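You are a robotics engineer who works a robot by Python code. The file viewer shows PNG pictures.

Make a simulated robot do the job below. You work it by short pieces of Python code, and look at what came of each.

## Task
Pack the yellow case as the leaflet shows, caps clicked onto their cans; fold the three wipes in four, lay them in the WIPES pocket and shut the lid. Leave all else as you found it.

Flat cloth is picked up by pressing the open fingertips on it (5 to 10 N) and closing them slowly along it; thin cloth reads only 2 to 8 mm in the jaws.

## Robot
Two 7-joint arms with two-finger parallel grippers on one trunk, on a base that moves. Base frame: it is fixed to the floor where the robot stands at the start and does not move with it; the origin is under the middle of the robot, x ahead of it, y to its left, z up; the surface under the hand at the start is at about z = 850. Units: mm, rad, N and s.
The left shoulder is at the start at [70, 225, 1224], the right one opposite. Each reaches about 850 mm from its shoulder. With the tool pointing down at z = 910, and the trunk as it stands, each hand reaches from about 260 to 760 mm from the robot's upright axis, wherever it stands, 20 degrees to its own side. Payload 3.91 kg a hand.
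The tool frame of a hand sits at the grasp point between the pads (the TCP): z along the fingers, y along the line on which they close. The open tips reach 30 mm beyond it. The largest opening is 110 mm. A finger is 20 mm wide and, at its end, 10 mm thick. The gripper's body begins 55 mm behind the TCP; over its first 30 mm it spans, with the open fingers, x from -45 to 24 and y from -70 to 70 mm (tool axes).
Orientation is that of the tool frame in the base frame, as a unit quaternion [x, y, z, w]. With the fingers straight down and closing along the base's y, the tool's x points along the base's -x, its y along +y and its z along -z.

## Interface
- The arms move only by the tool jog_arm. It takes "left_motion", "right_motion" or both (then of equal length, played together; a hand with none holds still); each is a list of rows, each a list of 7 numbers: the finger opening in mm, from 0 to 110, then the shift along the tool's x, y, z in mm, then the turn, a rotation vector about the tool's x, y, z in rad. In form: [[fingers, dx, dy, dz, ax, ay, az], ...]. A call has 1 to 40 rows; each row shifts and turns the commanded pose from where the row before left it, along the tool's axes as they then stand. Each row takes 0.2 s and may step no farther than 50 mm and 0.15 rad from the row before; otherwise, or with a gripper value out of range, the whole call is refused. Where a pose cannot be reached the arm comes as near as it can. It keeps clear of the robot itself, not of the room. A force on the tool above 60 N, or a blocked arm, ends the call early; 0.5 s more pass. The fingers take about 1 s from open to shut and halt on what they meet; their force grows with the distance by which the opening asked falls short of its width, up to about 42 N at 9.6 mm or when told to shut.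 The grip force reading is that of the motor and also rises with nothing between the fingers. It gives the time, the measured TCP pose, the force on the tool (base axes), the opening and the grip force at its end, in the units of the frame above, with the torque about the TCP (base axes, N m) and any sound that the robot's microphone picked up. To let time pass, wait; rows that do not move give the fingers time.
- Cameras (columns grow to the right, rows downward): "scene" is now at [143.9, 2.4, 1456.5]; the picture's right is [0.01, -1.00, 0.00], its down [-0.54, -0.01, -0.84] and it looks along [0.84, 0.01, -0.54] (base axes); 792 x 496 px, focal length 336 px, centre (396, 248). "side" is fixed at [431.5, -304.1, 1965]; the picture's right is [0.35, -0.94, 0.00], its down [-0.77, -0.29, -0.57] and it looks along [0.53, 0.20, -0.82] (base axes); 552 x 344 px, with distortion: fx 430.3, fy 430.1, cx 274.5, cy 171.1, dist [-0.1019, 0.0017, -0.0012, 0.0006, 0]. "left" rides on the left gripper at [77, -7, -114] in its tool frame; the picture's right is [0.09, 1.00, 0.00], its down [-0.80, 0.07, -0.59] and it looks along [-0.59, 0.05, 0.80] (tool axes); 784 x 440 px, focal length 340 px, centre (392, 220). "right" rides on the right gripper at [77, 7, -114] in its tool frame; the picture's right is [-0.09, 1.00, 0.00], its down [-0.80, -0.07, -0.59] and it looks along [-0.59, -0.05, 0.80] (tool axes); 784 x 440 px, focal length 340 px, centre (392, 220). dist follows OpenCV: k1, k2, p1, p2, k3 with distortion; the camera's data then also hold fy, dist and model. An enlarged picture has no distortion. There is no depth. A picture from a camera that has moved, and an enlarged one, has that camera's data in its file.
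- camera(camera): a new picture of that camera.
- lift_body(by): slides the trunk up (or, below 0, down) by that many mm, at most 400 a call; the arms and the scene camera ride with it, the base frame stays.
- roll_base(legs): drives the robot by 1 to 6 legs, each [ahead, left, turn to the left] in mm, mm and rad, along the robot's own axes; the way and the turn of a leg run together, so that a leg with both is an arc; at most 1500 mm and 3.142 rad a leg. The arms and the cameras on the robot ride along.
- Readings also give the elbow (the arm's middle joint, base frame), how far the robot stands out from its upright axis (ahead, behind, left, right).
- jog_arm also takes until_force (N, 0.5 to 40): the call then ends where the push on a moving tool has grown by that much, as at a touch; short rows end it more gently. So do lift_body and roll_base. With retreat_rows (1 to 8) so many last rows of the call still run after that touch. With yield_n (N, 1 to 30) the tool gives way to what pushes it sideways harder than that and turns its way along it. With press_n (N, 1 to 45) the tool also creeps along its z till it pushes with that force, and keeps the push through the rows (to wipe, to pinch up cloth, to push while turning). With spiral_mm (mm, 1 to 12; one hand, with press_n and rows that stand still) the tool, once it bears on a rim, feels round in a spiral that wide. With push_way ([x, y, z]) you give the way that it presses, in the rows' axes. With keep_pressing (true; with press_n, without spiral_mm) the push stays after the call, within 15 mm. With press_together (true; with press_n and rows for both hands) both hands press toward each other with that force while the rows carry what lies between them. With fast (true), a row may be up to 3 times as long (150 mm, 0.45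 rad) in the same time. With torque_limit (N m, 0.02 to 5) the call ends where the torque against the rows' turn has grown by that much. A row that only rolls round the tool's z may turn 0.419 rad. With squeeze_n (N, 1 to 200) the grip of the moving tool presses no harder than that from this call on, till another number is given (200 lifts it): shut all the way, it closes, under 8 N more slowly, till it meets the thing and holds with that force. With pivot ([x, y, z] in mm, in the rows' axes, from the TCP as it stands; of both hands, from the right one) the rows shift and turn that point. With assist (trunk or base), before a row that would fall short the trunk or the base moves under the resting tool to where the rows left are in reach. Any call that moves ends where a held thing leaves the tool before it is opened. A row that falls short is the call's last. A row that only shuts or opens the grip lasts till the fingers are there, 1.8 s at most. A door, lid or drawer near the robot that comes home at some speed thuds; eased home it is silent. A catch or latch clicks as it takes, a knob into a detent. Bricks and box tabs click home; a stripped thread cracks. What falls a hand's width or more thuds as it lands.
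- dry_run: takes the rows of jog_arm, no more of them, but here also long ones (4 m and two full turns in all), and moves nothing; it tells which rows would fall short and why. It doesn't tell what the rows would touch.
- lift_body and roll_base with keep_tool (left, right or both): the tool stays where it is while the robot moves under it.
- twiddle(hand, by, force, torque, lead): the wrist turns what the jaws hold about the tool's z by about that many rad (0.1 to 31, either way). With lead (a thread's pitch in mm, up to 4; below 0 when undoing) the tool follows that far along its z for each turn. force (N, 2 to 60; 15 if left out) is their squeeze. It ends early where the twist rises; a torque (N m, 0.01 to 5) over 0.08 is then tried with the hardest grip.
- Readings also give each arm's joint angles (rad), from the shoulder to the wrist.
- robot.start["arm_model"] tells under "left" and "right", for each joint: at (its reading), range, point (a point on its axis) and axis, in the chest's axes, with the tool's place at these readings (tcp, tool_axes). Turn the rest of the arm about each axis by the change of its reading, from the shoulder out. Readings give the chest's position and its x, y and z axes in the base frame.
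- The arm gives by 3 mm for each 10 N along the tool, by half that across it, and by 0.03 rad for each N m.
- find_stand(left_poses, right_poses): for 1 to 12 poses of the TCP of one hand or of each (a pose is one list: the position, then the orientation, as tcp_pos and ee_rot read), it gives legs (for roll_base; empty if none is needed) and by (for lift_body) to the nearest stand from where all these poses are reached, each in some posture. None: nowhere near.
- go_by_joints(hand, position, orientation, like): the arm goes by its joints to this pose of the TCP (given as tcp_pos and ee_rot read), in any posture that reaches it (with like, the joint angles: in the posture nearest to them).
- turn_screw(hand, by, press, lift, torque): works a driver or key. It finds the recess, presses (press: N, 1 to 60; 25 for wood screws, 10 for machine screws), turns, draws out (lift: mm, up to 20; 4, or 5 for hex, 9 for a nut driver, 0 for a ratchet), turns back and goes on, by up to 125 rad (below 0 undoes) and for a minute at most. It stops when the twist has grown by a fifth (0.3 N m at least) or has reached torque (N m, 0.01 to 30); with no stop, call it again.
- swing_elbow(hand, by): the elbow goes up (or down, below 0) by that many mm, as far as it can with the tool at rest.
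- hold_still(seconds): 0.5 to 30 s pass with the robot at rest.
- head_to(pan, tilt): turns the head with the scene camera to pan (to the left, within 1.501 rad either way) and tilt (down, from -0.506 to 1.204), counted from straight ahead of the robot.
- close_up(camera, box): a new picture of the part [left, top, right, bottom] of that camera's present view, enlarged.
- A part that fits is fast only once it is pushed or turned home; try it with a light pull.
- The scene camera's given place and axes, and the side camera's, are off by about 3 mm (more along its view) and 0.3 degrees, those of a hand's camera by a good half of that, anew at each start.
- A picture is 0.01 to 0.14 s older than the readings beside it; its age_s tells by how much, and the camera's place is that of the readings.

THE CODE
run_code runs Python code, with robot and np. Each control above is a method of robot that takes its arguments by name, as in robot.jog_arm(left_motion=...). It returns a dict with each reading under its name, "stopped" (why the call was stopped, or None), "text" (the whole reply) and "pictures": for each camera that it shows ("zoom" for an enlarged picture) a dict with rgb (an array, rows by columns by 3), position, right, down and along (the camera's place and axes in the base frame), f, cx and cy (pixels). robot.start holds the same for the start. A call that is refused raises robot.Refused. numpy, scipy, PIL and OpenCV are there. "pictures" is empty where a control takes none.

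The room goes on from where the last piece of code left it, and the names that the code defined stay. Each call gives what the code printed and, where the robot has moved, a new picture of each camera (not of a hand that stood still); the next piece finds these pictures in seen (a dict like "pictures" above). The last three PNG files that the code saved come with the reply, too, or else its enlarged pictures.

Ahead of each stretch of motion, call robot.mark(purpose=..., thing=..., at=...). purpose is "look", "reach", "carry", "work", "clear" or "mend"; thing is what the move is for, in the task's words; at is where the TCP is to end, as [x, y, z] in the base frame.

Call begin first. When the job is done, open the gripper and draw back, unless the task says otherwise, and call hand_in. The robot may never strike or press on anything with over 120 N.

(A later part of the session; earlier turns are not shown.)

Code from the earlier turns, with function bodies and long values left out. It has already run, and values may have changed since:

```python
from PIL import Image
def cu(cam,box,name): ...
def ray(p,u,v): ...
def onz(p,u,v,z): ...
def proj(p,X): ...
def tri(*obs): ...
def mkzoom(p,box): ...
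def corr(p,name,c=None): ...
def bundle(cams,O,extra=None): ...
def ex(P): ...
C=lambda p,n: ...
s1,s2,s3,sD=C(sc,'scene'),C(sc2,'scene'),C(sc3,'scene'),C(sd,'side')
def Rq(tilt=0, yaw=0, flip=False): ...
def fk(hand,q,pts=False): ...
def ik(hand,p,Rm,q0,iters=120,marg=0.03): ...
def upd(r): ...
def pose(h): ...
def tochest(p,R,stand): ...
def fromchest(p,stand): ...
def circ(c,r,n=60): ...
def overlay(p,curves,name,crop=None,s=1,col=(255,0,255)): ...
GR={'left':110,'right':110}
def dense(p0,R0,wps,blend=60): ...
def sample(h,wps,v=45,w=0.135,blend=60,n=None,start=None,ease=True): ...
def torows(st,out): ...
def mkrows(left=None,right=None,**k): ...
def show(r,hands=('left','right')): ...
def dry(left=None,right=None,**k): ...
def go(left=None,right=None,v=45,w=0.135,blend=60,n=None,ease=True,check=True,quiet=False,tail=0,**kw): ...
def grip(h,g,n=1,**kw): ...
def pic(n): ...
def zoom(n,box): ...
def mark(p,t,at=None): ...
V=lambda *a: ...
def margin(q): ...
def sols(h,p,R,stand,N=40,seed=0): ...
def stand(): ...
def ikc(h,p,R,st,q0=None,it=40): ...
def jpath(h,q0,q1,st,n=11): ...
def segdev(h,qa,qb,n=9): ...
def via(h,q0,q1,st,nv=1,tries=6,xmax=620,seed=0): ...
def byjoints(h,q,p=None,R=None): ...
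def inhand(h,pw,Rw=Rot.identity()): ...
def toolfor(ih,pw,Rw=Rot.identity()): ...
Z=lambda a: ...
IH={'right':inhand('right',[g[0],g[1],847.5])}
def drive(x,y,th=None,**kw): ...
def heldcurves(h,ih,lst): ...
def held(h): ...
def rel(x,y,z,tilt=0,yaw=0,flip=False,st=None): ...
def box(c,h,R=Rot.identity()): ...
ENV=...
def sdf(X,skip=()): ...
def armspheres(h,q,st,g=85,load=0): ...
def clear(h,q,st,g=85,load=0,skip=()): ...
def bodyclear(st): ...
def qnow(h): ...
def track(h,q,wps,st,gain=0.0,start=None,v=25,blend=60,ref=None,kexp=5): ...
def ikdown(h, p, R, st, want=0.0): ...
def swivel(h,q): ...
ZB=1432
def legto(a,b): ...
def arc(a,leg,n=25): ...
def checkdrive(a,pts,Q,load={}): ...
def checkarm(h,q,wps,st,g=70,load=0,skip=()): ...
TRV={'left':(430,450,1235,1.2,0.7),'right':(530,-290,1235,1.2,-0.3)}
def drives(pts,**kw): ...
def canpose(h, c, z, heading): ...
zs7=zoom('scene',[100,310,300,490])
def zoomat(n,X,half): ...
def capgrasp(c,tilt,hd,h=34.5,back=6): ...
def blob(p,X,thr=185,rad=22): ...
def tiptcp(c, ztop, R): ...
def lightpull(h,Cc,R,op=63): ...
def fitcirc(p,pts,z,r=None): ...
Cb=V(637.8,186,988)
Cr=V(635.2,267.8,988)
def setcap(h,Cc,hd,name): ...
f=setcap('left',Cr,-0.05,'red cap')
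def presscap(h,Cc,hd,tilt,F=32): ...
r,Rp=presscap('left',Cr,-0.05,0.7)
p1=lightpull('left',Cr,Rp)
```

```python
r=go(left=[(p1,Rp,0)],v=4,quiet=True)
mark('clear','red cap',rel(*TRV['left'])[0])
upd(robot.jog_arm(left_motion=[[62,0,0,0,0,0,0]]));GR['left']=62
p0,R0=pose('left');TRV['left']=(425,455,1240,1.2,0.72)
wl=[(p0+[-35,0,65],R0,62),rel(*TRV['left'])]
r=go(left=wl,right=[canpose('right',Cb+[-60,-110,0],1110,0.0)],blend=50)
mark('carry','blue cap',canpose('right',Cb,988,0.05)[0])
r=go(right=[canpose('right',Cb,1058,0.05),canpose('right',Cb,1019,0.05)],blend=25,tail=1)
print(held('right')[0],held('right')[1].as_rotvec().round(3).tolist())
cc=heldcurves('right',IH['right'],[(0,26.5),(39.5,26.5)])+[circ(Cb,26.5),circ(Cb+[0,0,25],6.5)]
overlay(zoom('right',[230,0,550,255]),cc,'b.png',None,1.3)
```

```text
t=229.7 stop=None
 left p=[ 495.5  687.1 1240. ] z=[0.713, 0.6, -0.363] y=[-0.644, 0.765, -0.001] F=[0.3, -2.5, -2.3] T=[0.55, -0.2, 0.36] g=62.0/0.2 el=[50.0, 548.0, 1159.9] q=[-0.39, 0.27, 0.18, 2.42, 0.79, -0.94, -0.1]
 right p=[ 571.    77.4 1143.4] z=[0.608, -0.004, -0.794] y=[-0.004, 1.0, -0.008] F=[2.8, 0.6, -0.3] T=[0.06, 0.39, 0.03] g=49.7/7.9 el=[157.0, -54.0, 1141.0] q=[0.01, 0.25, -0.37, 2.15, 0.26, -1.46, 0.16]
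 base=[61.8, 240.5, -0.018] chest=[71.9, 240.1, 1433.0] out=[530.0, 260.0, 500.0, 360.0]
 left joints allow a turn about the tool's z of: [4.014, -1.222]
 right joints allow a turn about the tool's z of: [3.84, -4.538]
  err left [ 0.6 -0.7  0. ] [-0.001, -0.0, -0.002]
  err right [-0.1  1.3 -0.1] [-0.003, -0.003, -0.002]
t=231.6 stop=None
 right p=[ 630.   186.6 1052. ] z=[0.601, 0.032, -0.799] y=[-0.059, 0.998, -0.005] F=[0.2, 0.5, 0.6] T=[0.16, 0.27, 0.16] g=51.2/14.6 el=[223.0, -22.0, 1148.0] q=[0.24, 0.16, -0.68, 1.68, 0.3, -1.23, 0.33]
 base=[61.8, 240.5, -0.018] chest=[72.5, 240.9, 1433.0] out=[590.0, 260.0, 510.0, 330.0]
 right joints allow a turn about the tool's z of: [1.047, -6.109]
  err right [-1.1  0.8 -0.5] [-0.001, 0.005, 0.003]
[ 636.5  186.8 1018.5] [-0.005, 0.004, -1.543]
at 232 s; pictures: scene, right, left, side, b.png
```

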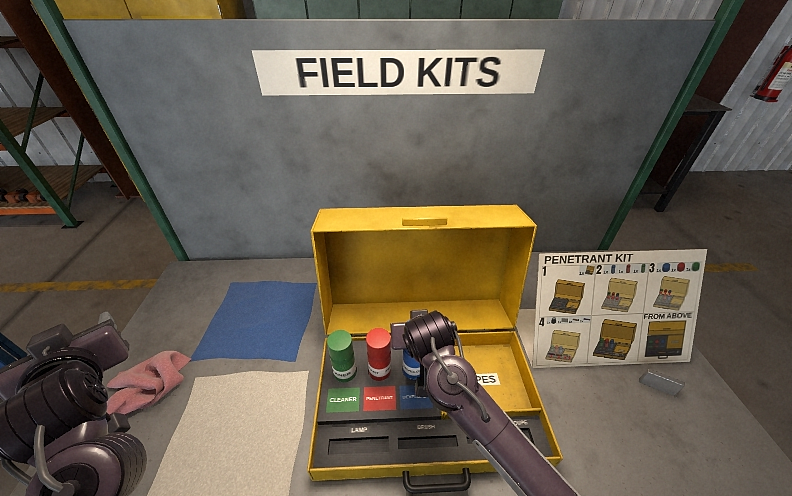

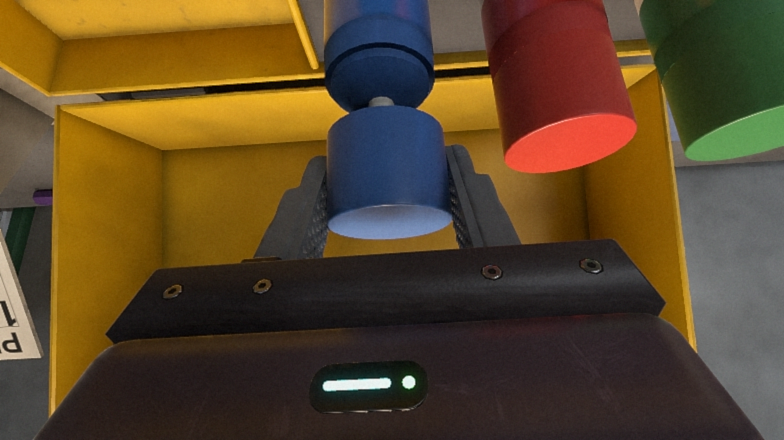

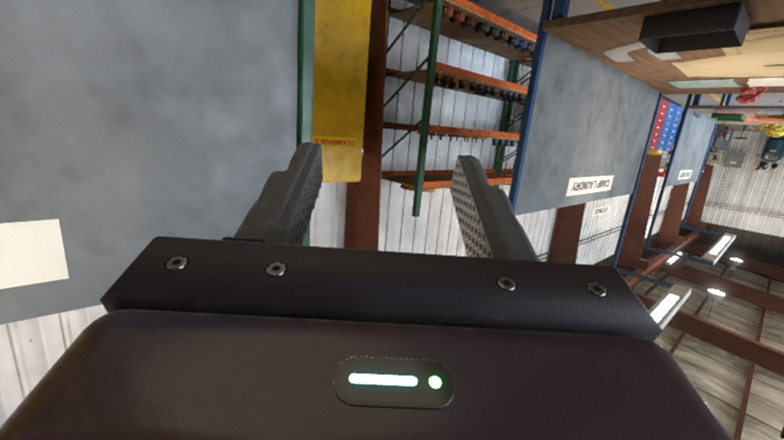

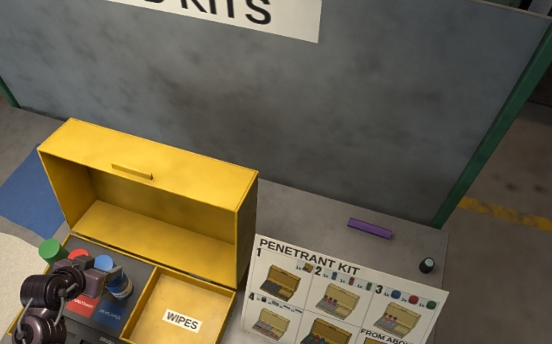

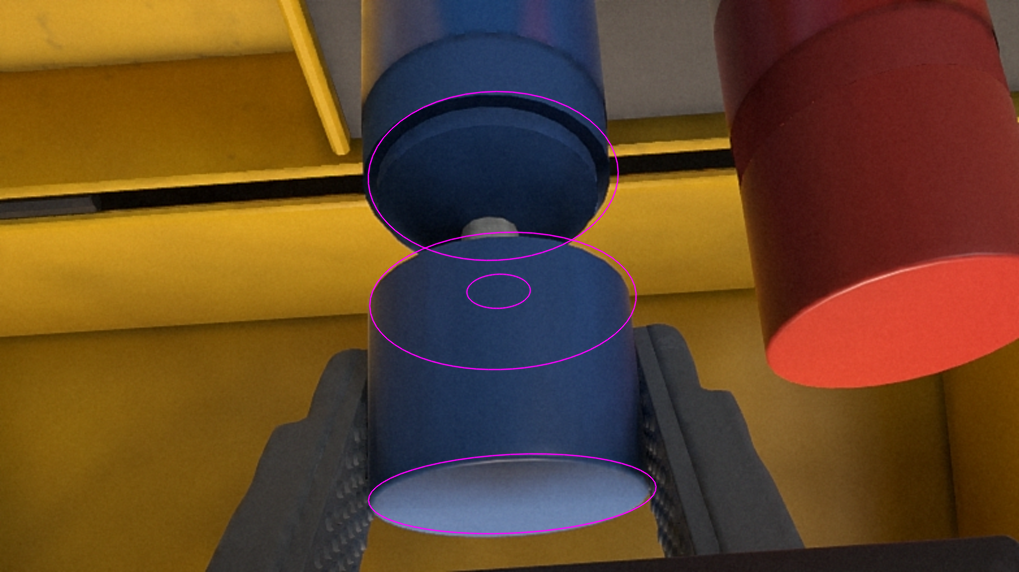

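```python
Cb=Cb+[0,-0.8,0]
f=setcap('right',Cb,0.05,'blue cap')
assert f[2]<992.5
r,Rp=presscap('right',Cb,0.05,0.62)
Image.fromarray(zoom('right',[230,0,550,225])['rgb']).save('b.png')
```

```text
t=233.7 stop=stopped in row 6 (right hand): the force on the tool changed by as much as was asked; the commanded pose now lies on the row's line, as far along as the tool got
 right p=[ 631.9  185.1 1024.5] z=[0.605, 0.037, -0.795] y=[-0.059, 0.998, 0.001] F=[1.9, -0.4, -0.9] T=[-0.01, 0.35, 0.17] g=52.1/13.3 el=[215.0, -19.0, 1145.0] q=[0.22, 0.14, -0.66, 1.62, 0.29, -1.14, 0.33]
 base=[61.8, 240.5, -0.018] chest=[72.5, 240.8, 1432.9] out=[590.0, 260.0, 510.0, 320.0]
 right joints allow a turn about the tool's z of: [1.047, -5.934]
 stopped in row 6 (right hand): the force on the tool changed by as much as was asked; the commanded pose now lies on the row's line, as far along as the tool got
  err right [0.8 0.1 9. ] [0.006, -0.001, 0.003]
cap foot [638.6 185.5 991. ]
t=240.1 stop=stopped in row 7 (right hand): the force on the tool changed by as much as was asked; the commanded pose now lies on the row's line, as far along as the tool got
 right p=[ 629.1  185.6 1059. ] z=[0.594, 0.03, -0.804] y=[-0.049, 0.999, 0.001] F=[0.6, -0.5, 3.1] T=[-0.04, 0.06, 0.11] g=22.9/0.6 el=[224.0, -21.0, 1147.0] q=[0.25, 0.15, -0.67, 1.7, 0.31, -1.26, 0.32]
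 base=[61.9, 240.5, -0.018] chest=[72.4, 241.2, 1432.7] out=[590.0, 260.0, 510.0, 330.0]
 right joints allow a turn about the tool's z of: [1.222, -6.109]
 heard: snap
 stopped in row 7 (right hand): the force on the tool changed by as much as was asked; the commanded pose now lies on the row's line, as far along as the tool got
  err right [ 1.8  0.9 27.1] [0.002, -0.017, -0.001]
at 240 s; pictures: scene, right, side, c.png, b.png
```

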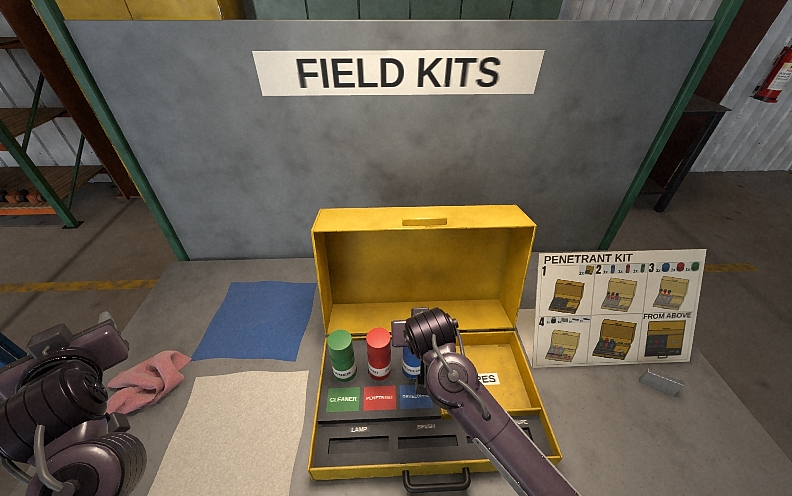

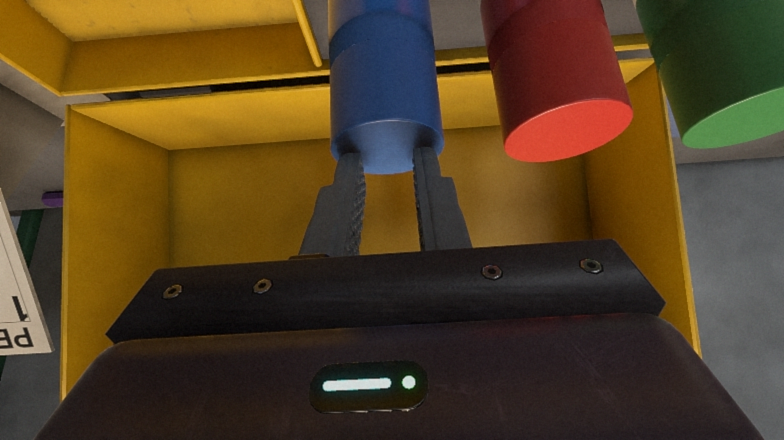

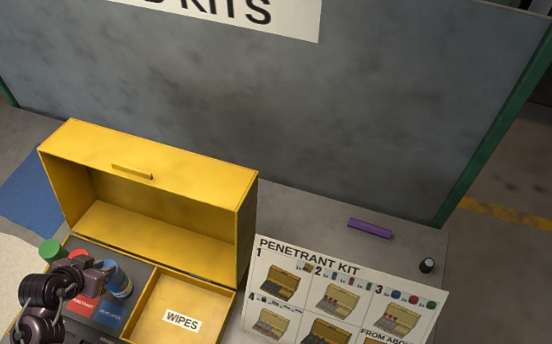

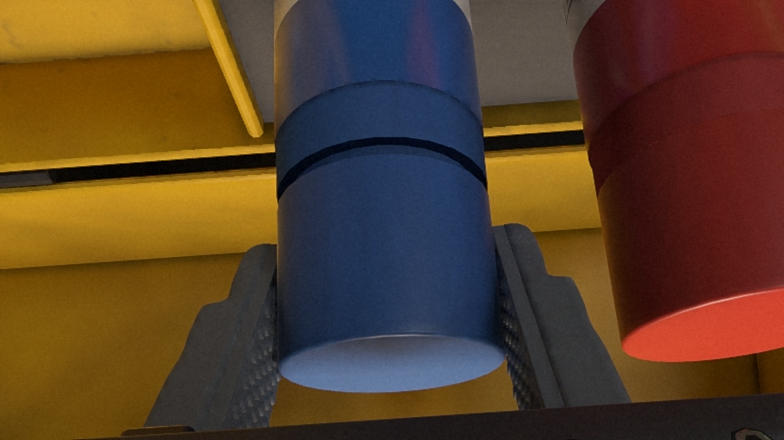

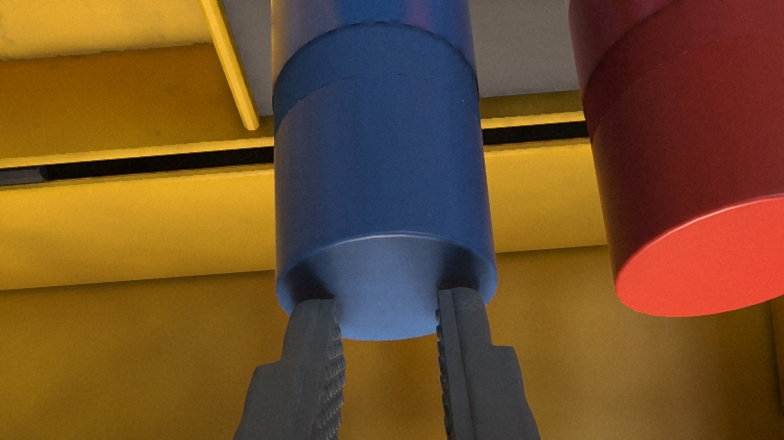

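```python
mark('work','blue cap',[632,186,1022])
p1=lightpull('right',Cb,Rp)
def boxl(x0,x1,y0,y1,z0,z1):
    return [np.array([[x0,y0,z],[x1,y0,z],[x1,y1,z],[x0,y1,z],[x0,y0,z]]) for z in(z0,z1)]+[np.array([[x,y,z0],[x,y,z1]]) for x in(x0,x1) for y in(y0,y1)]
q_=dict(s3);q_['rgb']=np.clip(s3['rgb'].astype(float)*2,0,255).astype(np.uint8)
overlay(q_,boxl(415,455,-590,-550,0,815),'c.png',[420,310,560,490],5)
```

```text
t=244.6 stop=None
 right p=[ 632.8  185.3 1024. ] z=[0.582, 0.03, -0.813] y=[-0.051, 0.999, 0.001] F=[0.5, 0.0, 1.4] T=[0.13, 0.23, 0.04] g=52.3/11.5 el=[219.0, -13.0, 1146.0] q=[0.23, 0.12, -0.65, 1.6, 0.29, -1.17, 0.32]
 base=[61.8, 240.5, -0.018] chest=[72.0, 240.7, 1433.0] out=[590.0, 260.0, 510.0, 320.0]
 right joints allow a turn about the tool's z of: [0.873, -5.934]
t=245.8 stop=None
 right p=[ 633.5  185.  1028.9] z=[0.582, 0.027, -0.813] y=[-0.048, 0.999, -0.001] F=[2.7, 0.9, -4.5] T=[-0.09, 0.3, -0.15] g=52.1/12.0 el=[220.0, -13.0, 1146.0] q=[0.23, 0.13, -0.65, 1.61, 0.29, -1.19, 0.32]
 base=[61.8, 240.5, -0.018] chest=[72.9, 240.8, 1433.0] out=[590.0, 260.0, 510.0, 320.0]
 right joints allow a turn about the tool's z of: [1.047, -5.934]
  err right [ 0.7 -0.3 -1.1] [-0.001, -0.002, -0.002]
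at 246 s; pictures: scene, right, side, a.png, b.png, c.png
```

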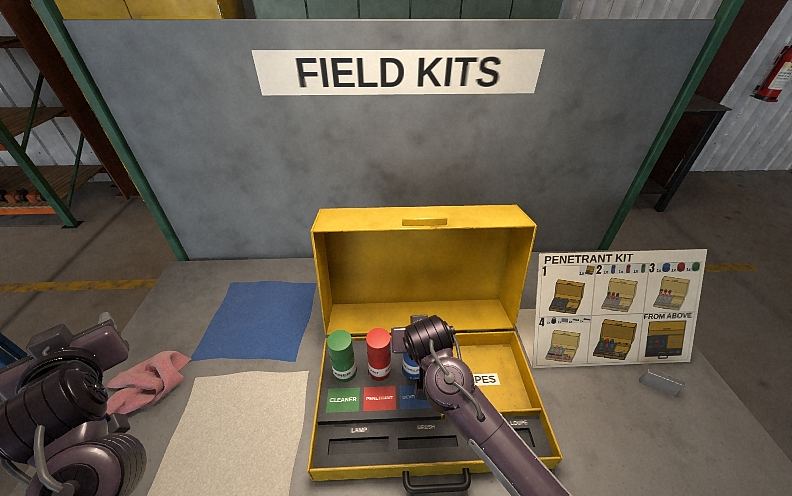

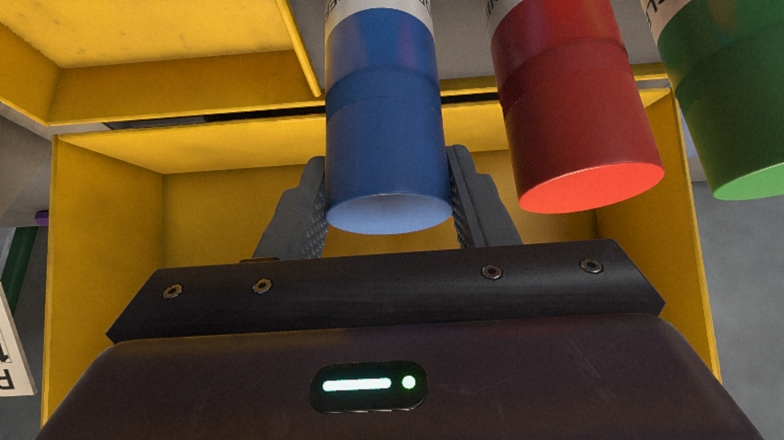

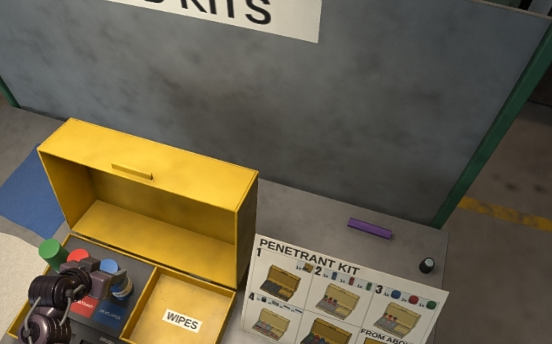

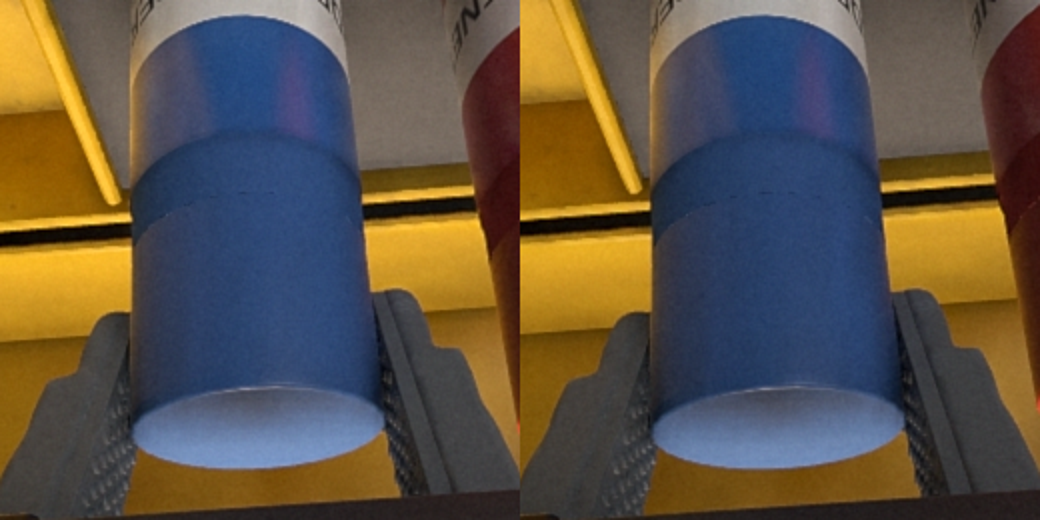

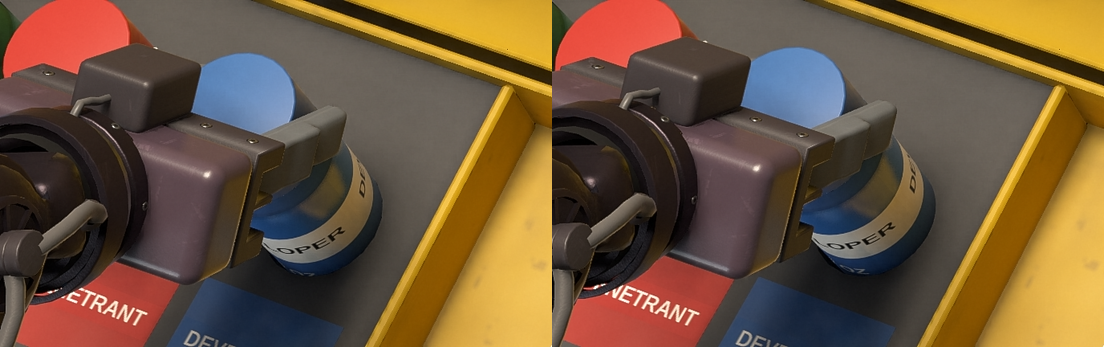

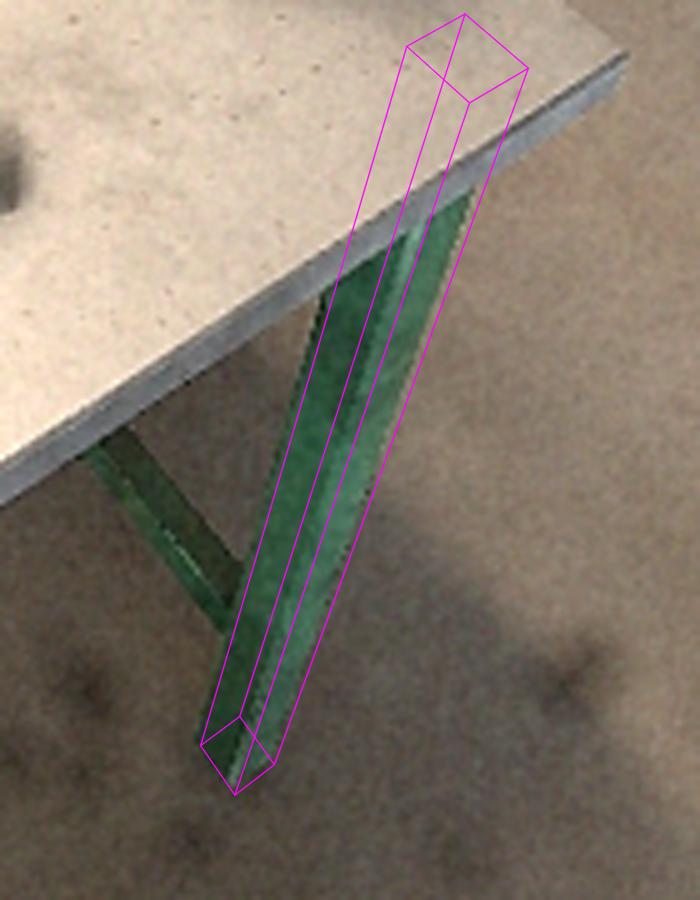

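```python
r=go(right=[(p1,Rp,0)],v=4,quiet=True)
mark('clear','blue cap',rel(*TRV['right'])[0])
upd(robot.jog_arm(right_motion=[[64,0,0,0,0,0,0]]));GR['right']=64
p0,R0=pose('right')
r=go(right=[(p0+[-25,-5,65],R0,64),rel(*TRV['right'])+(55,)],blend=50)
ENV['legR']=box((755,-550,250),(345,24,250),Z(.03))
zl=zoomat('side',V(1053,-365,862),30);zlo=zoomat('side',V(993,-542,870),24)
LAMP=V(1053.3,-365.5,861.5)
def rodcurves(c,ang,L,r_,n=24):
    a=V(np.cos(ang),np.sin(ang),0);b=V(-a[1],a[0],0);t=np.linspace(0,2*np.pi,n)
    return [np.array([c+s*a*L/2+r_*(np.cos(x)*b+np.sin(x)*V(0,0,1)) for x in t]) for s in(-1,1)]+[np.array([c+s*a*L/2+o for s in(-1,1)]) for o in(b*r_,-b*r_,V(0,0,r_))]
overlay(zl,rodcurves(LAMP,np.pi/2,122,13.5),'a.png',None,1.6);overlay(zs7,rodcurves(LAMP,np.pi/2,122,13.5),'b.png',[350,280,560,480],3)
Image.fromarray(zlo['rgb']).save('c.png')
```

```text
t=250.6 stop=None
 right p=[ 567.6  -88.8 1239.8] z=[0.869, -0.331, -0.367] y=[0.355, 0.935, -0.001] F=[2.3, 1.2, -3.3] T=[-0.32, -0.1, -0.24] g=55.1/0.0 el=[125.0, -228.0, 1254.0] q=[-0.14, 0.96, -0.34, 2.34, 0.72, -1.09, 0.53]
 base=[61.8, 240.5, -0.018] chest=[71.7, 239.1, 1432.9] out=[550.0, 260.0, 500.0, 550.0]
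 right joints allow a turn about the tool's z of: [2.443, -4.363]
  err right [ 1.6 -0.2 -0.2] [0.001, 0.005, 0.005]
at 251 s; pictures: scene, right, side, a.png, b.png, c.png
```

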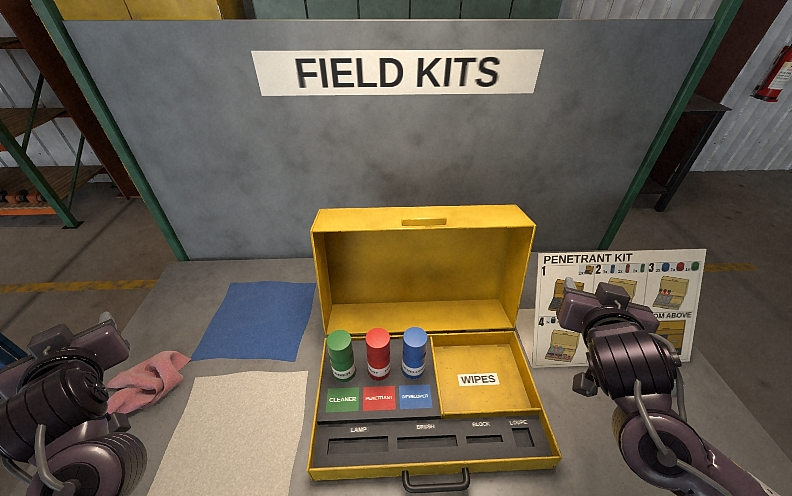

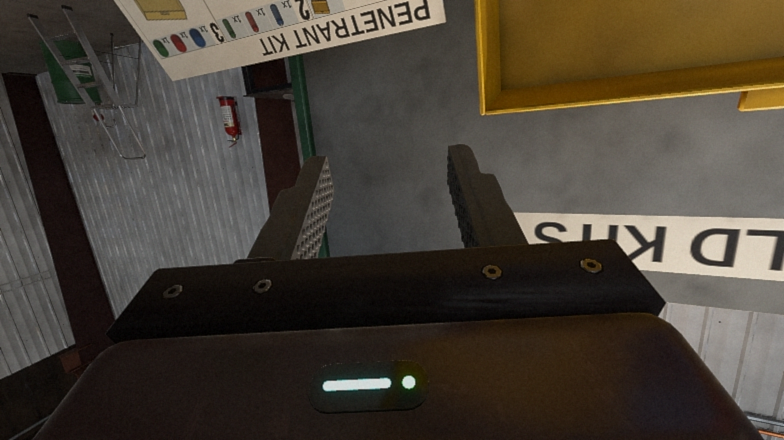

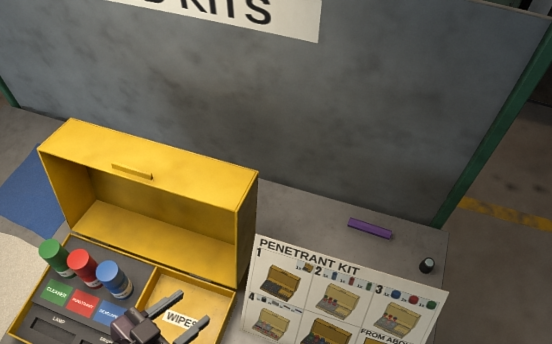

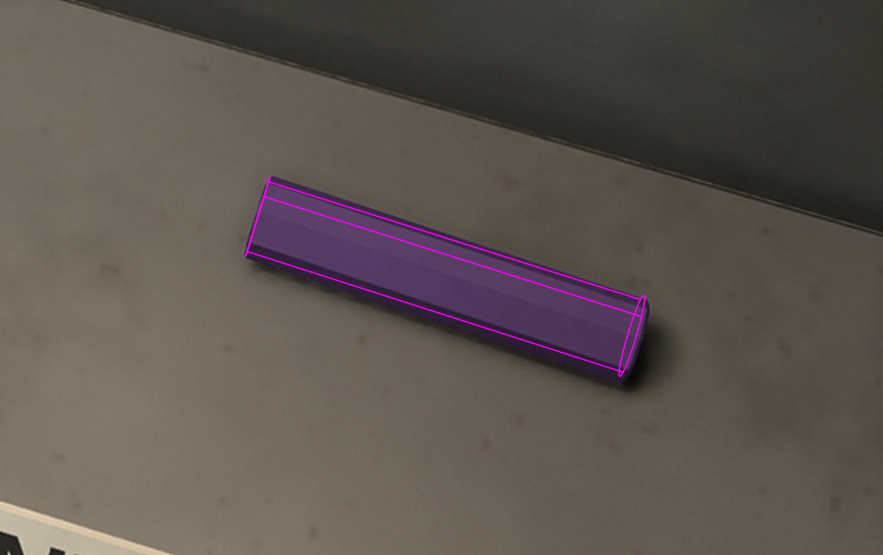

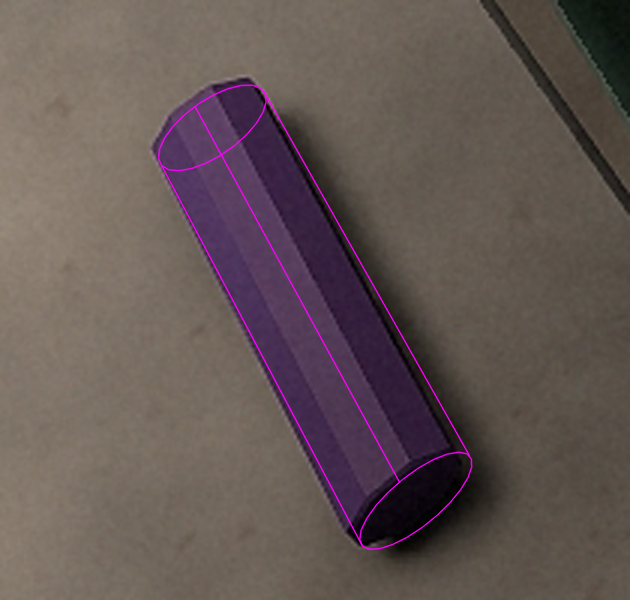

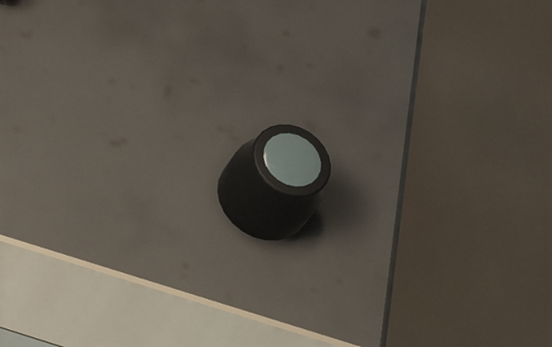

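```python
LAMP=V(1052.7,-365.5,861.5);aL=np.radians(89.3)
def tippose(c,ztip,tilt,hd):
    R=Rq(tilt,hd);return tiptcp(c,ztip,R),R
Qs={h:qnow(h) for h in('left','right')}
for S in((670,-915,105),(640,-930,100)):
    stR=checkdrive(stand(),[(30,-700,0),S],Qs)
    G,RG=tippose(LAMP,855,0.4,aL);zt=RG.as_matrix()[:,2]
    q=checkarm('right',Qs['right'],[(V(990,-400,1100),Rq(0.7,aL)),(G-zt*80,RG),(G,RG)],stR,50,skip=('table',))
    print(fromchest(fk('right',q,True)[2][3],stR))
aB=0.19;BR=V(893,66,857);bdir=V(np.cos(aB),np.sin(aB),0)
for s_,tilt,hd in((10,0.7,145),(15,0.6,145),(15,0.75,150),(15,0.8,155),(20,0.7,140)):
    G,RG=tippose(BR+bdir*s_,854,tilt,np.radians(hd))
    for st2 in((1040,-858,np.radians(32),1150),(1050,-858,np.radians(40),1130)):
        q=ikdown('left',G,RG,st2,0.0)
        if q is None:print(s_,tilt,hd,'no');continue
        T,RR,Ps,Ax=fk('left',q,True)
        print(s_,tilt,hd,np.round(q,2).tolist(),'reach',round(np.linalg.norm(Ps[5]-Ps[1])),clear('left',q,st2,66,skip=('table',)),bodyclear(st2),fromchest(Ps[3],st2))
```

```text
to (30, -700) leg [-23.33, -940.76, 0.02] body (113, 'legR') {'left': (253, 'lid', 20), 'right': (196, 'lid', 23)}
 to (670, -915) leg [252.98, -737.6, 1.83] body (76, 'legR') {'left': (322, 'leaflet', 20), 'right': (61, 'leaflet', 11)}
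  right worst 0.2 clear (3, 'board', 12) end (3, 'board', 12) [-0.18, 0.57, 0.3, 1.3, -0.71, -0.68, 0.77] margin 0.15
[1032.8 -766.4 1183.6]
 to (30, -700) leg [-23.33, -940.76, 0.02] body (113, 'legR') {'left': (253, 'lid', 20), 'right': (196, 'lid', 23)}
 to (640, -930) leg [245.96, -700.74, 1.75] body (90, 'legR') {'left': (322, 'leaflet', 20), 'right': (62, 'leaflet', 11)}
  right worst 0.1 clear (3, 'board', 12) end (3, 'board', 12) [0.03, 0.57, 0.21, 1.13, -0.71, -0.68, 0.67] margin 0.17
[1005.6 -763.2 1183.9]
10 0.7 145 [0.82, 0.84, 0.18, 0.5, 0.81, -1.19, 0.43] reach 629 (5, 'lid', 14) (13, 'board') [ 996.6 -350.8 1030.8]
10 0.7 145 [1.02, 0.74, -0.08, 0.42, 0.73, -1.23, 0.53] reach 637 (5, 'lid', 14) (9, 'board') [ 984.7 -353.8 1030.9]
15 0.6 145 [0.85, 0.88, 0.18, 0.47, 0.66, -1.27, 0.52] reach 638 (1, 'lid', 14) (13, 'board') [ 991.  -346.1 1041.5]
15 0.6 145 [1.07, 0.77, -0.07, 0.38, 0.56, -1.29, 0.65] reach 646 (1, 'lid', 14) (9, 'board') [ 980.1 -349.  1044.6]
15 0.75 150 [0.9, 0.85, -0.01, 0.38, 0.74, -1.21, 0.64] reach 638 (20, 'lid', 14) (13, 'board') [1005.4 -345.7 1044.7]
15 0.75 150 [1.09, 0.74, -0.27, 0.31, 0.6, -1.26, 0.8] reach 647 (20, 'lid', 14) (9, 'board') [ 993.3 -350.  1045. ]
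15 0.8 155 [0.97, 0.87, -0.21, 0.28, 0.57, -1.27, 0.94] reach 649 (14, 'board', 9) (13, 'board') [1010.3 -341.8 1056.9]
15 0.8 155 [1.17, 0.75, -0.47, 0.2, 0.34, -1.31, 1.17] reach 657 (14, 'board', 9) (9, 'board') [ 999.1 -346.6 1060.4]
20 0.7 140 [0.77, 0.81, 0.27, 0.58, 0.84, -1.16, 0.3] reach 622 (9, 'lid', 14) (13, 'board') [ 997.5 -356.6 1018.3]
20 0.7 140 [0.97, 0.72, 0.01, 0.5, 0.79, -1.19, 0.38] reach 630 (9, 'lid', 14) (9, 'board') [ 986.  -358.2 1019.3]
at 251 s; pictures: none, as the robot has not moved
```

```python
ENV['board']=box((1143,203,900),(28,787,900),Z(.03))
GB,RB=tippose(BR+bdir*13,854,0.8,np.radians(140));print(GB)
stR=(660,-920,np.radians(104),ZB)
for TL in((310,560,1260,1.2,0.95),(330,600,1270,1.15,0.95)):
    ql=checkarm('left',qnow('left'),[rel(*TL,st=stR)],stR,70)
    stL=checkdrive(stR,[(580,-1160,72),(1035,-862,33)],{'left':ql,'right':qnow('right')},{'right':30})
    dz=-270;hi=(V(1010,25,1230),Rq(0.85,np.radians(100)))
    q=checkarm('left',ql,[hi],stL,70)
    print([clear('left',q,(*stL[:3],stL[3]+d),74) for d in np.linspace(0,dz,6)]);st2=(*stL[:3],stL[3]+dz)
    q=checkarm('left',q,[(GB+[22,-12,48],RB),(GB,RB)],st2,84,skip=('table',));print(bodyclear(st2),fromchest(fk('left',q,True)[2][3],st2))
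```

```text
[917.7  58.4 881. ]
  left worst 10.2 clear (380, 'table', 11) end (444, 'table', 11) [-1.1, 0.52, 0.86, 2.46, 0.2, -0.99, 1.02] margin 0.05
 to (580, -1160) leg [-245.83, 72.51, -0.56] body (81, 'legR') {'left': (420, 'table', 11), 'right': (60, 'leaflet', 11)}
 to (1035, -862) leg [523.45, -183.08, -0.68] body (34, 'board') {'left': (68, 'board', 12), 'right': (116, 'board', 23)}
  left worst 0.1 clear (29, 'board', 15) end (29, 'board', 15) [0.1, 0.9, 0.58, 1.39, -0.63, -1.19, 1.26] margin 0.13
[(29, 'board', 15), (29, 'board', 15), (-14, 'leaflet', 3), (-31, 'leaflet', 3), (-6, 'leaflet', 3), (20, 'leaflet', 2)]
  left worst 0.1 clear (11, 'lid', 14) end (11, 'lid', 14) [0.45, 1.01, 0.07, 0.8, -0.2, -1.32, 1.5] margin 0.57
(34, 'board') [ 908.6 -369.8 1029.1]
  left worst 0.2 clear (372, 'table', 3) end (372, 'table', 3) [-0.18, 0.01, 1.01, 2.37, -0.24, -1.11, 0.34] margin 0.08
 to (580, -1160) leg [-245.83, 72.51, -0.56] body (81, 'legR') {'left': (372, 'table', 3), 'right': (60, 'leaflet', 11)}
 to (1035, -862) leg [523.45, -183.08, -0.68] body (34, 'board') {'left': (48, 'leaflet', 4), 'right': (116, 'board', 23)}
  left worst 0.0 clear (7, 'leaflet', 3) end (29, 'board', 15) [0.24, 0.66, 0.61, 1.44, 0.04, -1.27, 0.46] margin 0.23
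[(29, 'board', 15), (29, 'board', 15), (22, 'lid', 14), (27, 'lid', 14), (29, 'board', 15), (24, 'table', 3)]
  left worst 0.0 clear (11, 'lid', 14) end (11, 'lid', 14) [0.5, 0.89, 0.12, 0.78, 0.37, -1.3, 0.93] margin 0.58
(34, 'board') [ 935.7 -375.  1009.9]
at 251 s; pictures: none, as the robot has not moved
```

```python
G,RG=tippose(LAMP,855,0.4,aL);zt=RG.as_matrix()[:,2]
mark('reach','lamp',G)
checkdrive(stand(),[(30,-700,0),(655,-925,104)],{h:qnow(h) for h in('left','right')})
r=drives([(30,-700,0),(655,-925,104)])
wp=[(V(1000,-400,1100),Rq(0.7,aL),50),(G-zt*80-[4,0,0],RG,50)]
q=checkarm('right',qnow('right'),wp,stand(),50)
print(min(clear('right',x,stand(),50,skip=('table',)) for x in track('right',qnow('right'),wp,stand())[0]))
TL=(330,600,1270,1.15,0.95)
r=go(right=wp,left=[rel(*TL)+(84,)],blend=80)
z=zoom('right',[230,0,550,240])
overlay(z,rodcurves(LAMP,aL,123,13.5),'a.png',None,1.3)
```

```text
to (30, -700) leg [-23.33, -940.76, 0.02] body (113, 'legR') {'left': (253, 'lid', 20), 'right': (196, 'lid', 23)}
 to (655, -925) leg [238.97, -726.77, 1.82] body (86, 'legR') {'left': (322, 'leaflet', 20), 'right': (60, 'leaflet', 11)}
t=261.0 stop=None
 left p=[ 124.5 -629.7 1240.1] z=[-0.787, 0.498, -0.363] y=[-0.535, -0.845, 0.0] F=[1.1, -0.4, -1.7] T=[-0.1, 0.38, 0.17] g=62.0/0.1 el=[390.0, -1013.0, 1159.0] q=[-0.39, 0.27, 0.18, 2.42, 0.78, -0.94, -0.1]
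 right p=[ 842.3 -327.6 1239.3] z=[0.055, 0.929, -0.366] y=[-0.998, 0.059, -0.001] F=[-0.4, 1.2, -2.0] T=[-0.08, -0.27, -0.14] g=55.1/0.1 el=[1108.0, -708.0, 1254.0] q=[-0.15, 0.96, -0.34, 2.34, 0.72, -1.09, 0.53]
 base=[682.5, -901.3, 1.867] chest=[678.5, -899.1, 1432.9] out=[550.0, 260.0, 500.0, 550.0]
 cut short: leg 2
  right worst 0.2 clear (12, 'board', 12) end (12, 'board', 12) [-0.44, 0.56, 0.52, 1.69, -0.95, -0.77, 1.05] margin 0.14
(12, 'board', 12)
t=263.2 stop=stopped in row 10 (right hand): the arm was blocked; the commanded pose is now the measured one
 left p=[  27.4 -743.3 1266.4] z=[-0.856, 0.328, -0.4] y=[-0.356, -0.935, -0.005] F=[0.9, -0.1, -3.1] T=[-0.13, 0.55, 0.06] g=84.0/0.1 el=[445.0, -957.0, 1138.0] q=[-0.22, -0.0, 0.92, 2.39, -0.13, -1.08, 0.29]
 right p=[1030.7 -401.5 1006.7] z=[0.004, 0.481, -0.877] y=[-1.0, 0.011, 0.001] F=[-1.6, 1.7, -1.7] T=[-0.22, -0.22, -0.15] g=49.1/0.1 el=[1050.0, -827.0, 1196.0] q=[-0.48, 0.49, 0.6, 1.87, -0.97, -0.8, 1.08]
 base=[682.6, -901.3, 1.867] chest=[679.0, -900.5, 1433.0] out=[410.0, 260.0, 640.0, 550.0]
 left joints allow a turn about the tool's z of: [4.538, -0.698]
 right joints allow a turn about the tool's z of: [2.443, -4.712]
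 the right forearm leant on something, up to 17 N
 stops so far: 1
 stopped in row 10 (right hand): the arm was blocked; the commanded pose is now the measured one
  err left [15.1 17.5 -3.6] [0.008, 0.007, -0.039]
  err right [-17.6  -1.   47.1] [0.102, 0.0, 0.001]
at 263 s; pictures: scene, right, left, side, a.png
```

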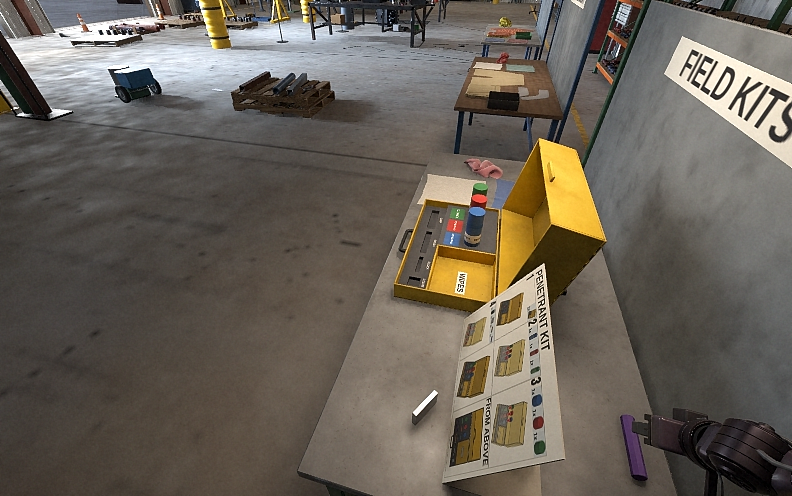

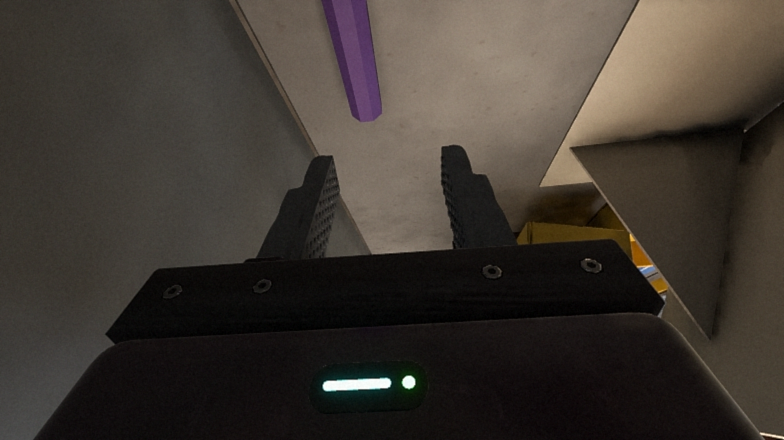

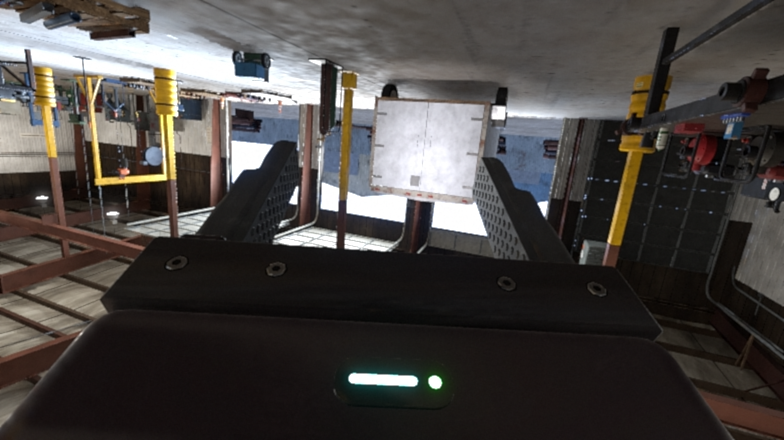

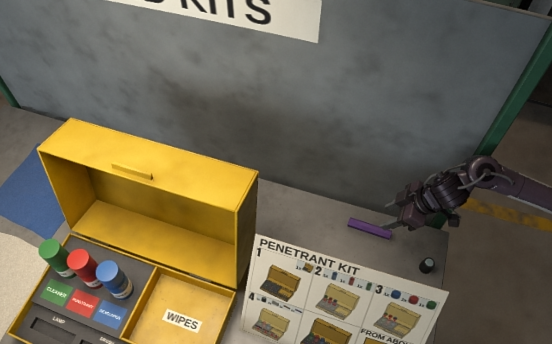

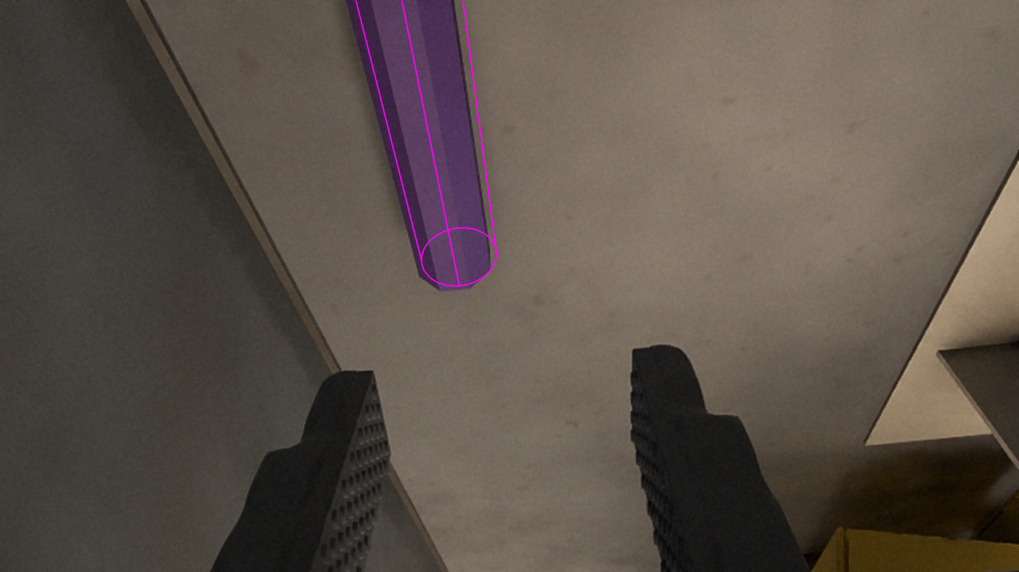

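```python
def armspheres(h,q,st,g=85,load=0):
    T,RR,Ps,Ax=fk(h,q,True);S=[]
    for t in np.linspace(0,1,4):S.append((*(Ps[1]+(Ps[3]-Ps[1])*t),68))
    for t in np.linspace(.2,.8,4):S.append((*(Ps[3]+(Ps[4]-Ps[3])*t),42))
    S.append((*Ps[4],55))
    S.append((*Ps[5],58));S.append((*(T+RR@[0,0,-135]),48))
    S.append((*(T+RR@[85,0,-125]),32))
    for x in(-33,12):
        for y in(-52,0,52):S.append((*(T+RR@[x,y,-69]),15))
    for s in(-1,1):
        for z in(-30,0,22):S.append((*(T+RR@[0,s*(g/2+5),z]),10))
    S=np.array(S)
    if load:
        for d in np.linspace(0,load-27,3):S=np.vstack([S,(*(T-[0,0,d]),28)])
    return np.array([fromchest(s[:3],st) for s in S]),S[:,3]
q=qnow('right');X,r_=armspheres('right',q,stand(),50)
print(np.c_[X,r_,sdf(X)['board']-r_][:12])
z=zoom('side',[380,120,552,240])
def sph(p,c,r_):
    t=np.linspace(0,2*np.pi,30);return np.array([c+r_*(np.cos(a)*p['right']+np.sin(a)*p['down']) for a in t])
overlay(z,[sph(z,c,rr) for c,rr in zip(X[3:12],r_[3:12])]+[np.array([[1136,-585,z_] for z_ in(848,1400)]),np.array([[1136,-540,z_] for z_ in(848,1400)])],'a.png',None,1.8)
```

```text
[[ 874.2 -765.2 1433.3   68.   252.3]
 [ 932.7 -783.5 1354.    68.   218.3]
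 [ 991.3 -801.8 1274.7   68.   194.6]
 [1049.8 -820.1 1195.4   68.   183.8]
 [1054.8 -763.2 1198.    42.   155.4]
 [1059.9 -706.3 1200.5   42.   103.1]
 [1064.9 -649.5 1203.    42.    56.3]
 [1070.  -592.6 1205.5   42.    27.1]
 [1075.  -535.7 1208.1   55.     7.1]
 [1027.9 -487.7 1174.8   58.    49.7]
 [1028.  -461.2 1126.6   48.    58.9]
 [1027.3 -530.8 1076.8   32.    77.7]]
at 263 s; pictures: a.png
```

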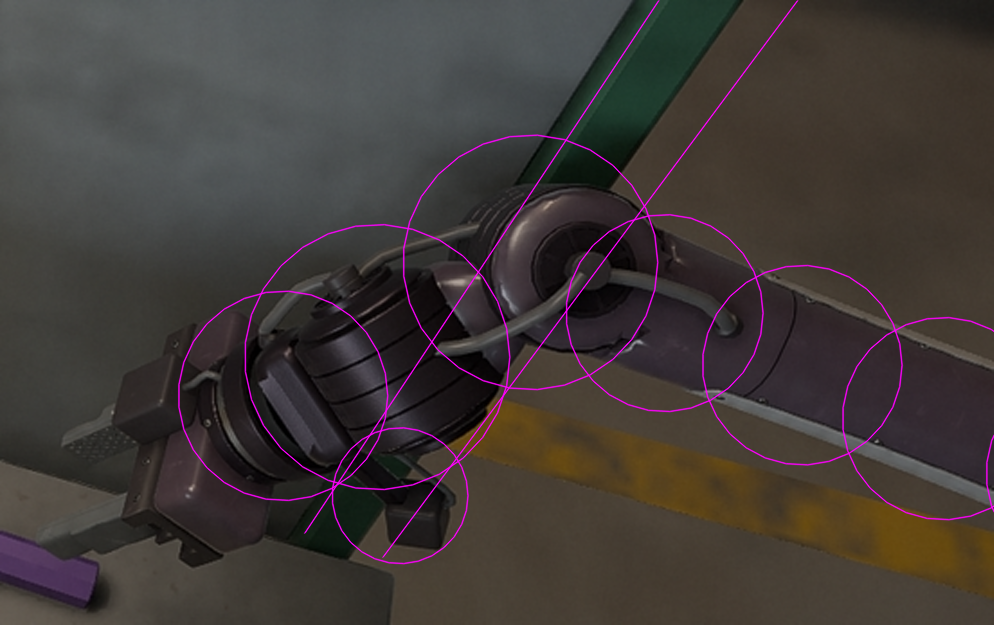

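```python
ENV['post']=box((1148,-549,900),(21,21,900),Z(.03))
LOU=V(993,-542,848)
RG=Rq(0.3,np.radians(62));zt=RG.as_matrix()[:,2];G=tiptcp(LOU,866,RG)
p0,R0=pose('right')
wp=[(p0+[-45,-10,0],R0,60),(G-zt*90,RG,60)]
Q,wst=track('right',qnow('right'),wp+[(G,RG)],stand(),blend=30)
for q in Q[::2]:
    print(clear('right',q,stand(),60,skip=('table',)),fromchest(fk('right',q,True)[2][4],stand()),np.round(q,2).tolist())
print(dry(right=wp+[(G,RG)]))
```

```text
(17, 'post', 8) [1054.5 -543.1 1205. ] [-0.5, 0.46, 0.56, 1.93, -0.94, -0.84, 1.08]
(44, 'post', 8) [1028.3 -573.7 1200.1] [-0.58, 0.38, 0.54, 2.05, -0.9, -0.94, 1.15]
(60, 'post', 8) [1018.3 -606.3 1197.3] [-0.67, 0.29, 0.55, 2.13, -0.89, -1.02, 1.24]
(78, 'post', 12) [1008.7 -638.7 1194.5] [-0.76, 0.21, 0.55, 2.2, -0.85, -1.07, 1.3]
(79, 'post', 12) [ 999.8 -664.2 1175.6] [-0.85, 0.19, 0.49, 2.19, -0.68, -1.08, 1.29]
(72, 'post', 12) [ 999.8 -655.2 1133.8] [-0.82, 0.29, 0.37, 2.03, -0.47, -1.0, 1.22]
every row is in reach
at 263 s; pictures: scene, side
```

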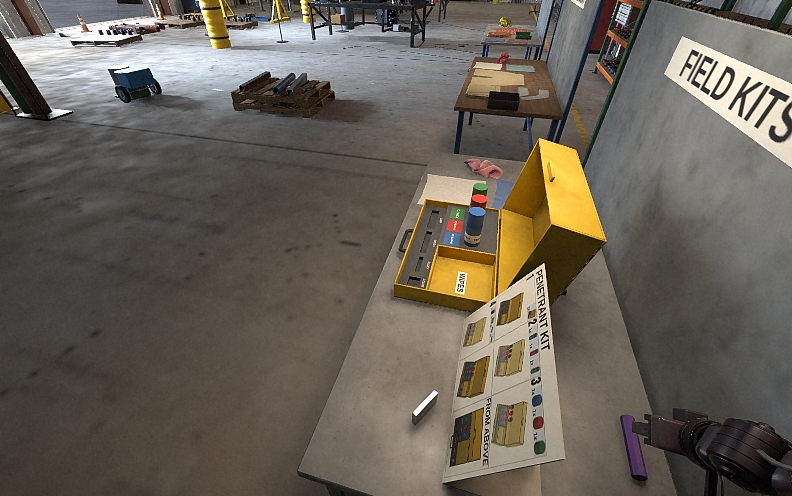

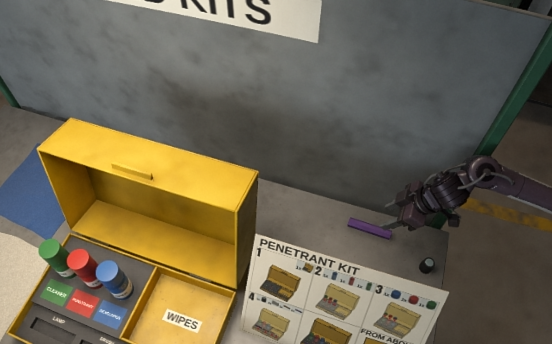

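```python
zlamp=zoom('right',[260,0,460,130])
mark('reach','loupe',G)
r=go(right=wp,blend=30,v=40)
z=zoomat('right',LOU+[0,0,25],65);zlo2=z
cur=[circ(LOU+[0,0,h_],r_) for h_,r_ in((0,17.5),(28,17.5),(46,14))]
overlay(z,cur,'a.png',None,1.3);overlay(zlo,cur,'b.png',None,1.5)
```

```text
t=265.2 stop=None
 right p=[ 979.4 -565.9  983.2] z=[0.136, 0.257, -0.957] y=[-0.885, 0.466, -0.0] F=[-0.2, 2.7, 0.3] T=[-0.38, -0.04, -0.03] g=60.1/0.0 el=[982.0, -950.0, 1218.0] q=[-0.82, 0.14, 0.55, 2.24, -0.85, -1.12, 1.37]
 base=[682.6, -901.3, 1.867] chest=[678.2, -900.9, 1432.9] out=[400.0, 260.0, 640.0, 440.0]
 right joints allow a turn about the tool's z of: [0.873, -5.236]
 stops so far: 1
  err right [-0.8  0.2  0. ] [-0.004, 0.002, 0.004]
at 265 s; pictures: scene, right, side, a.png, b.png
```

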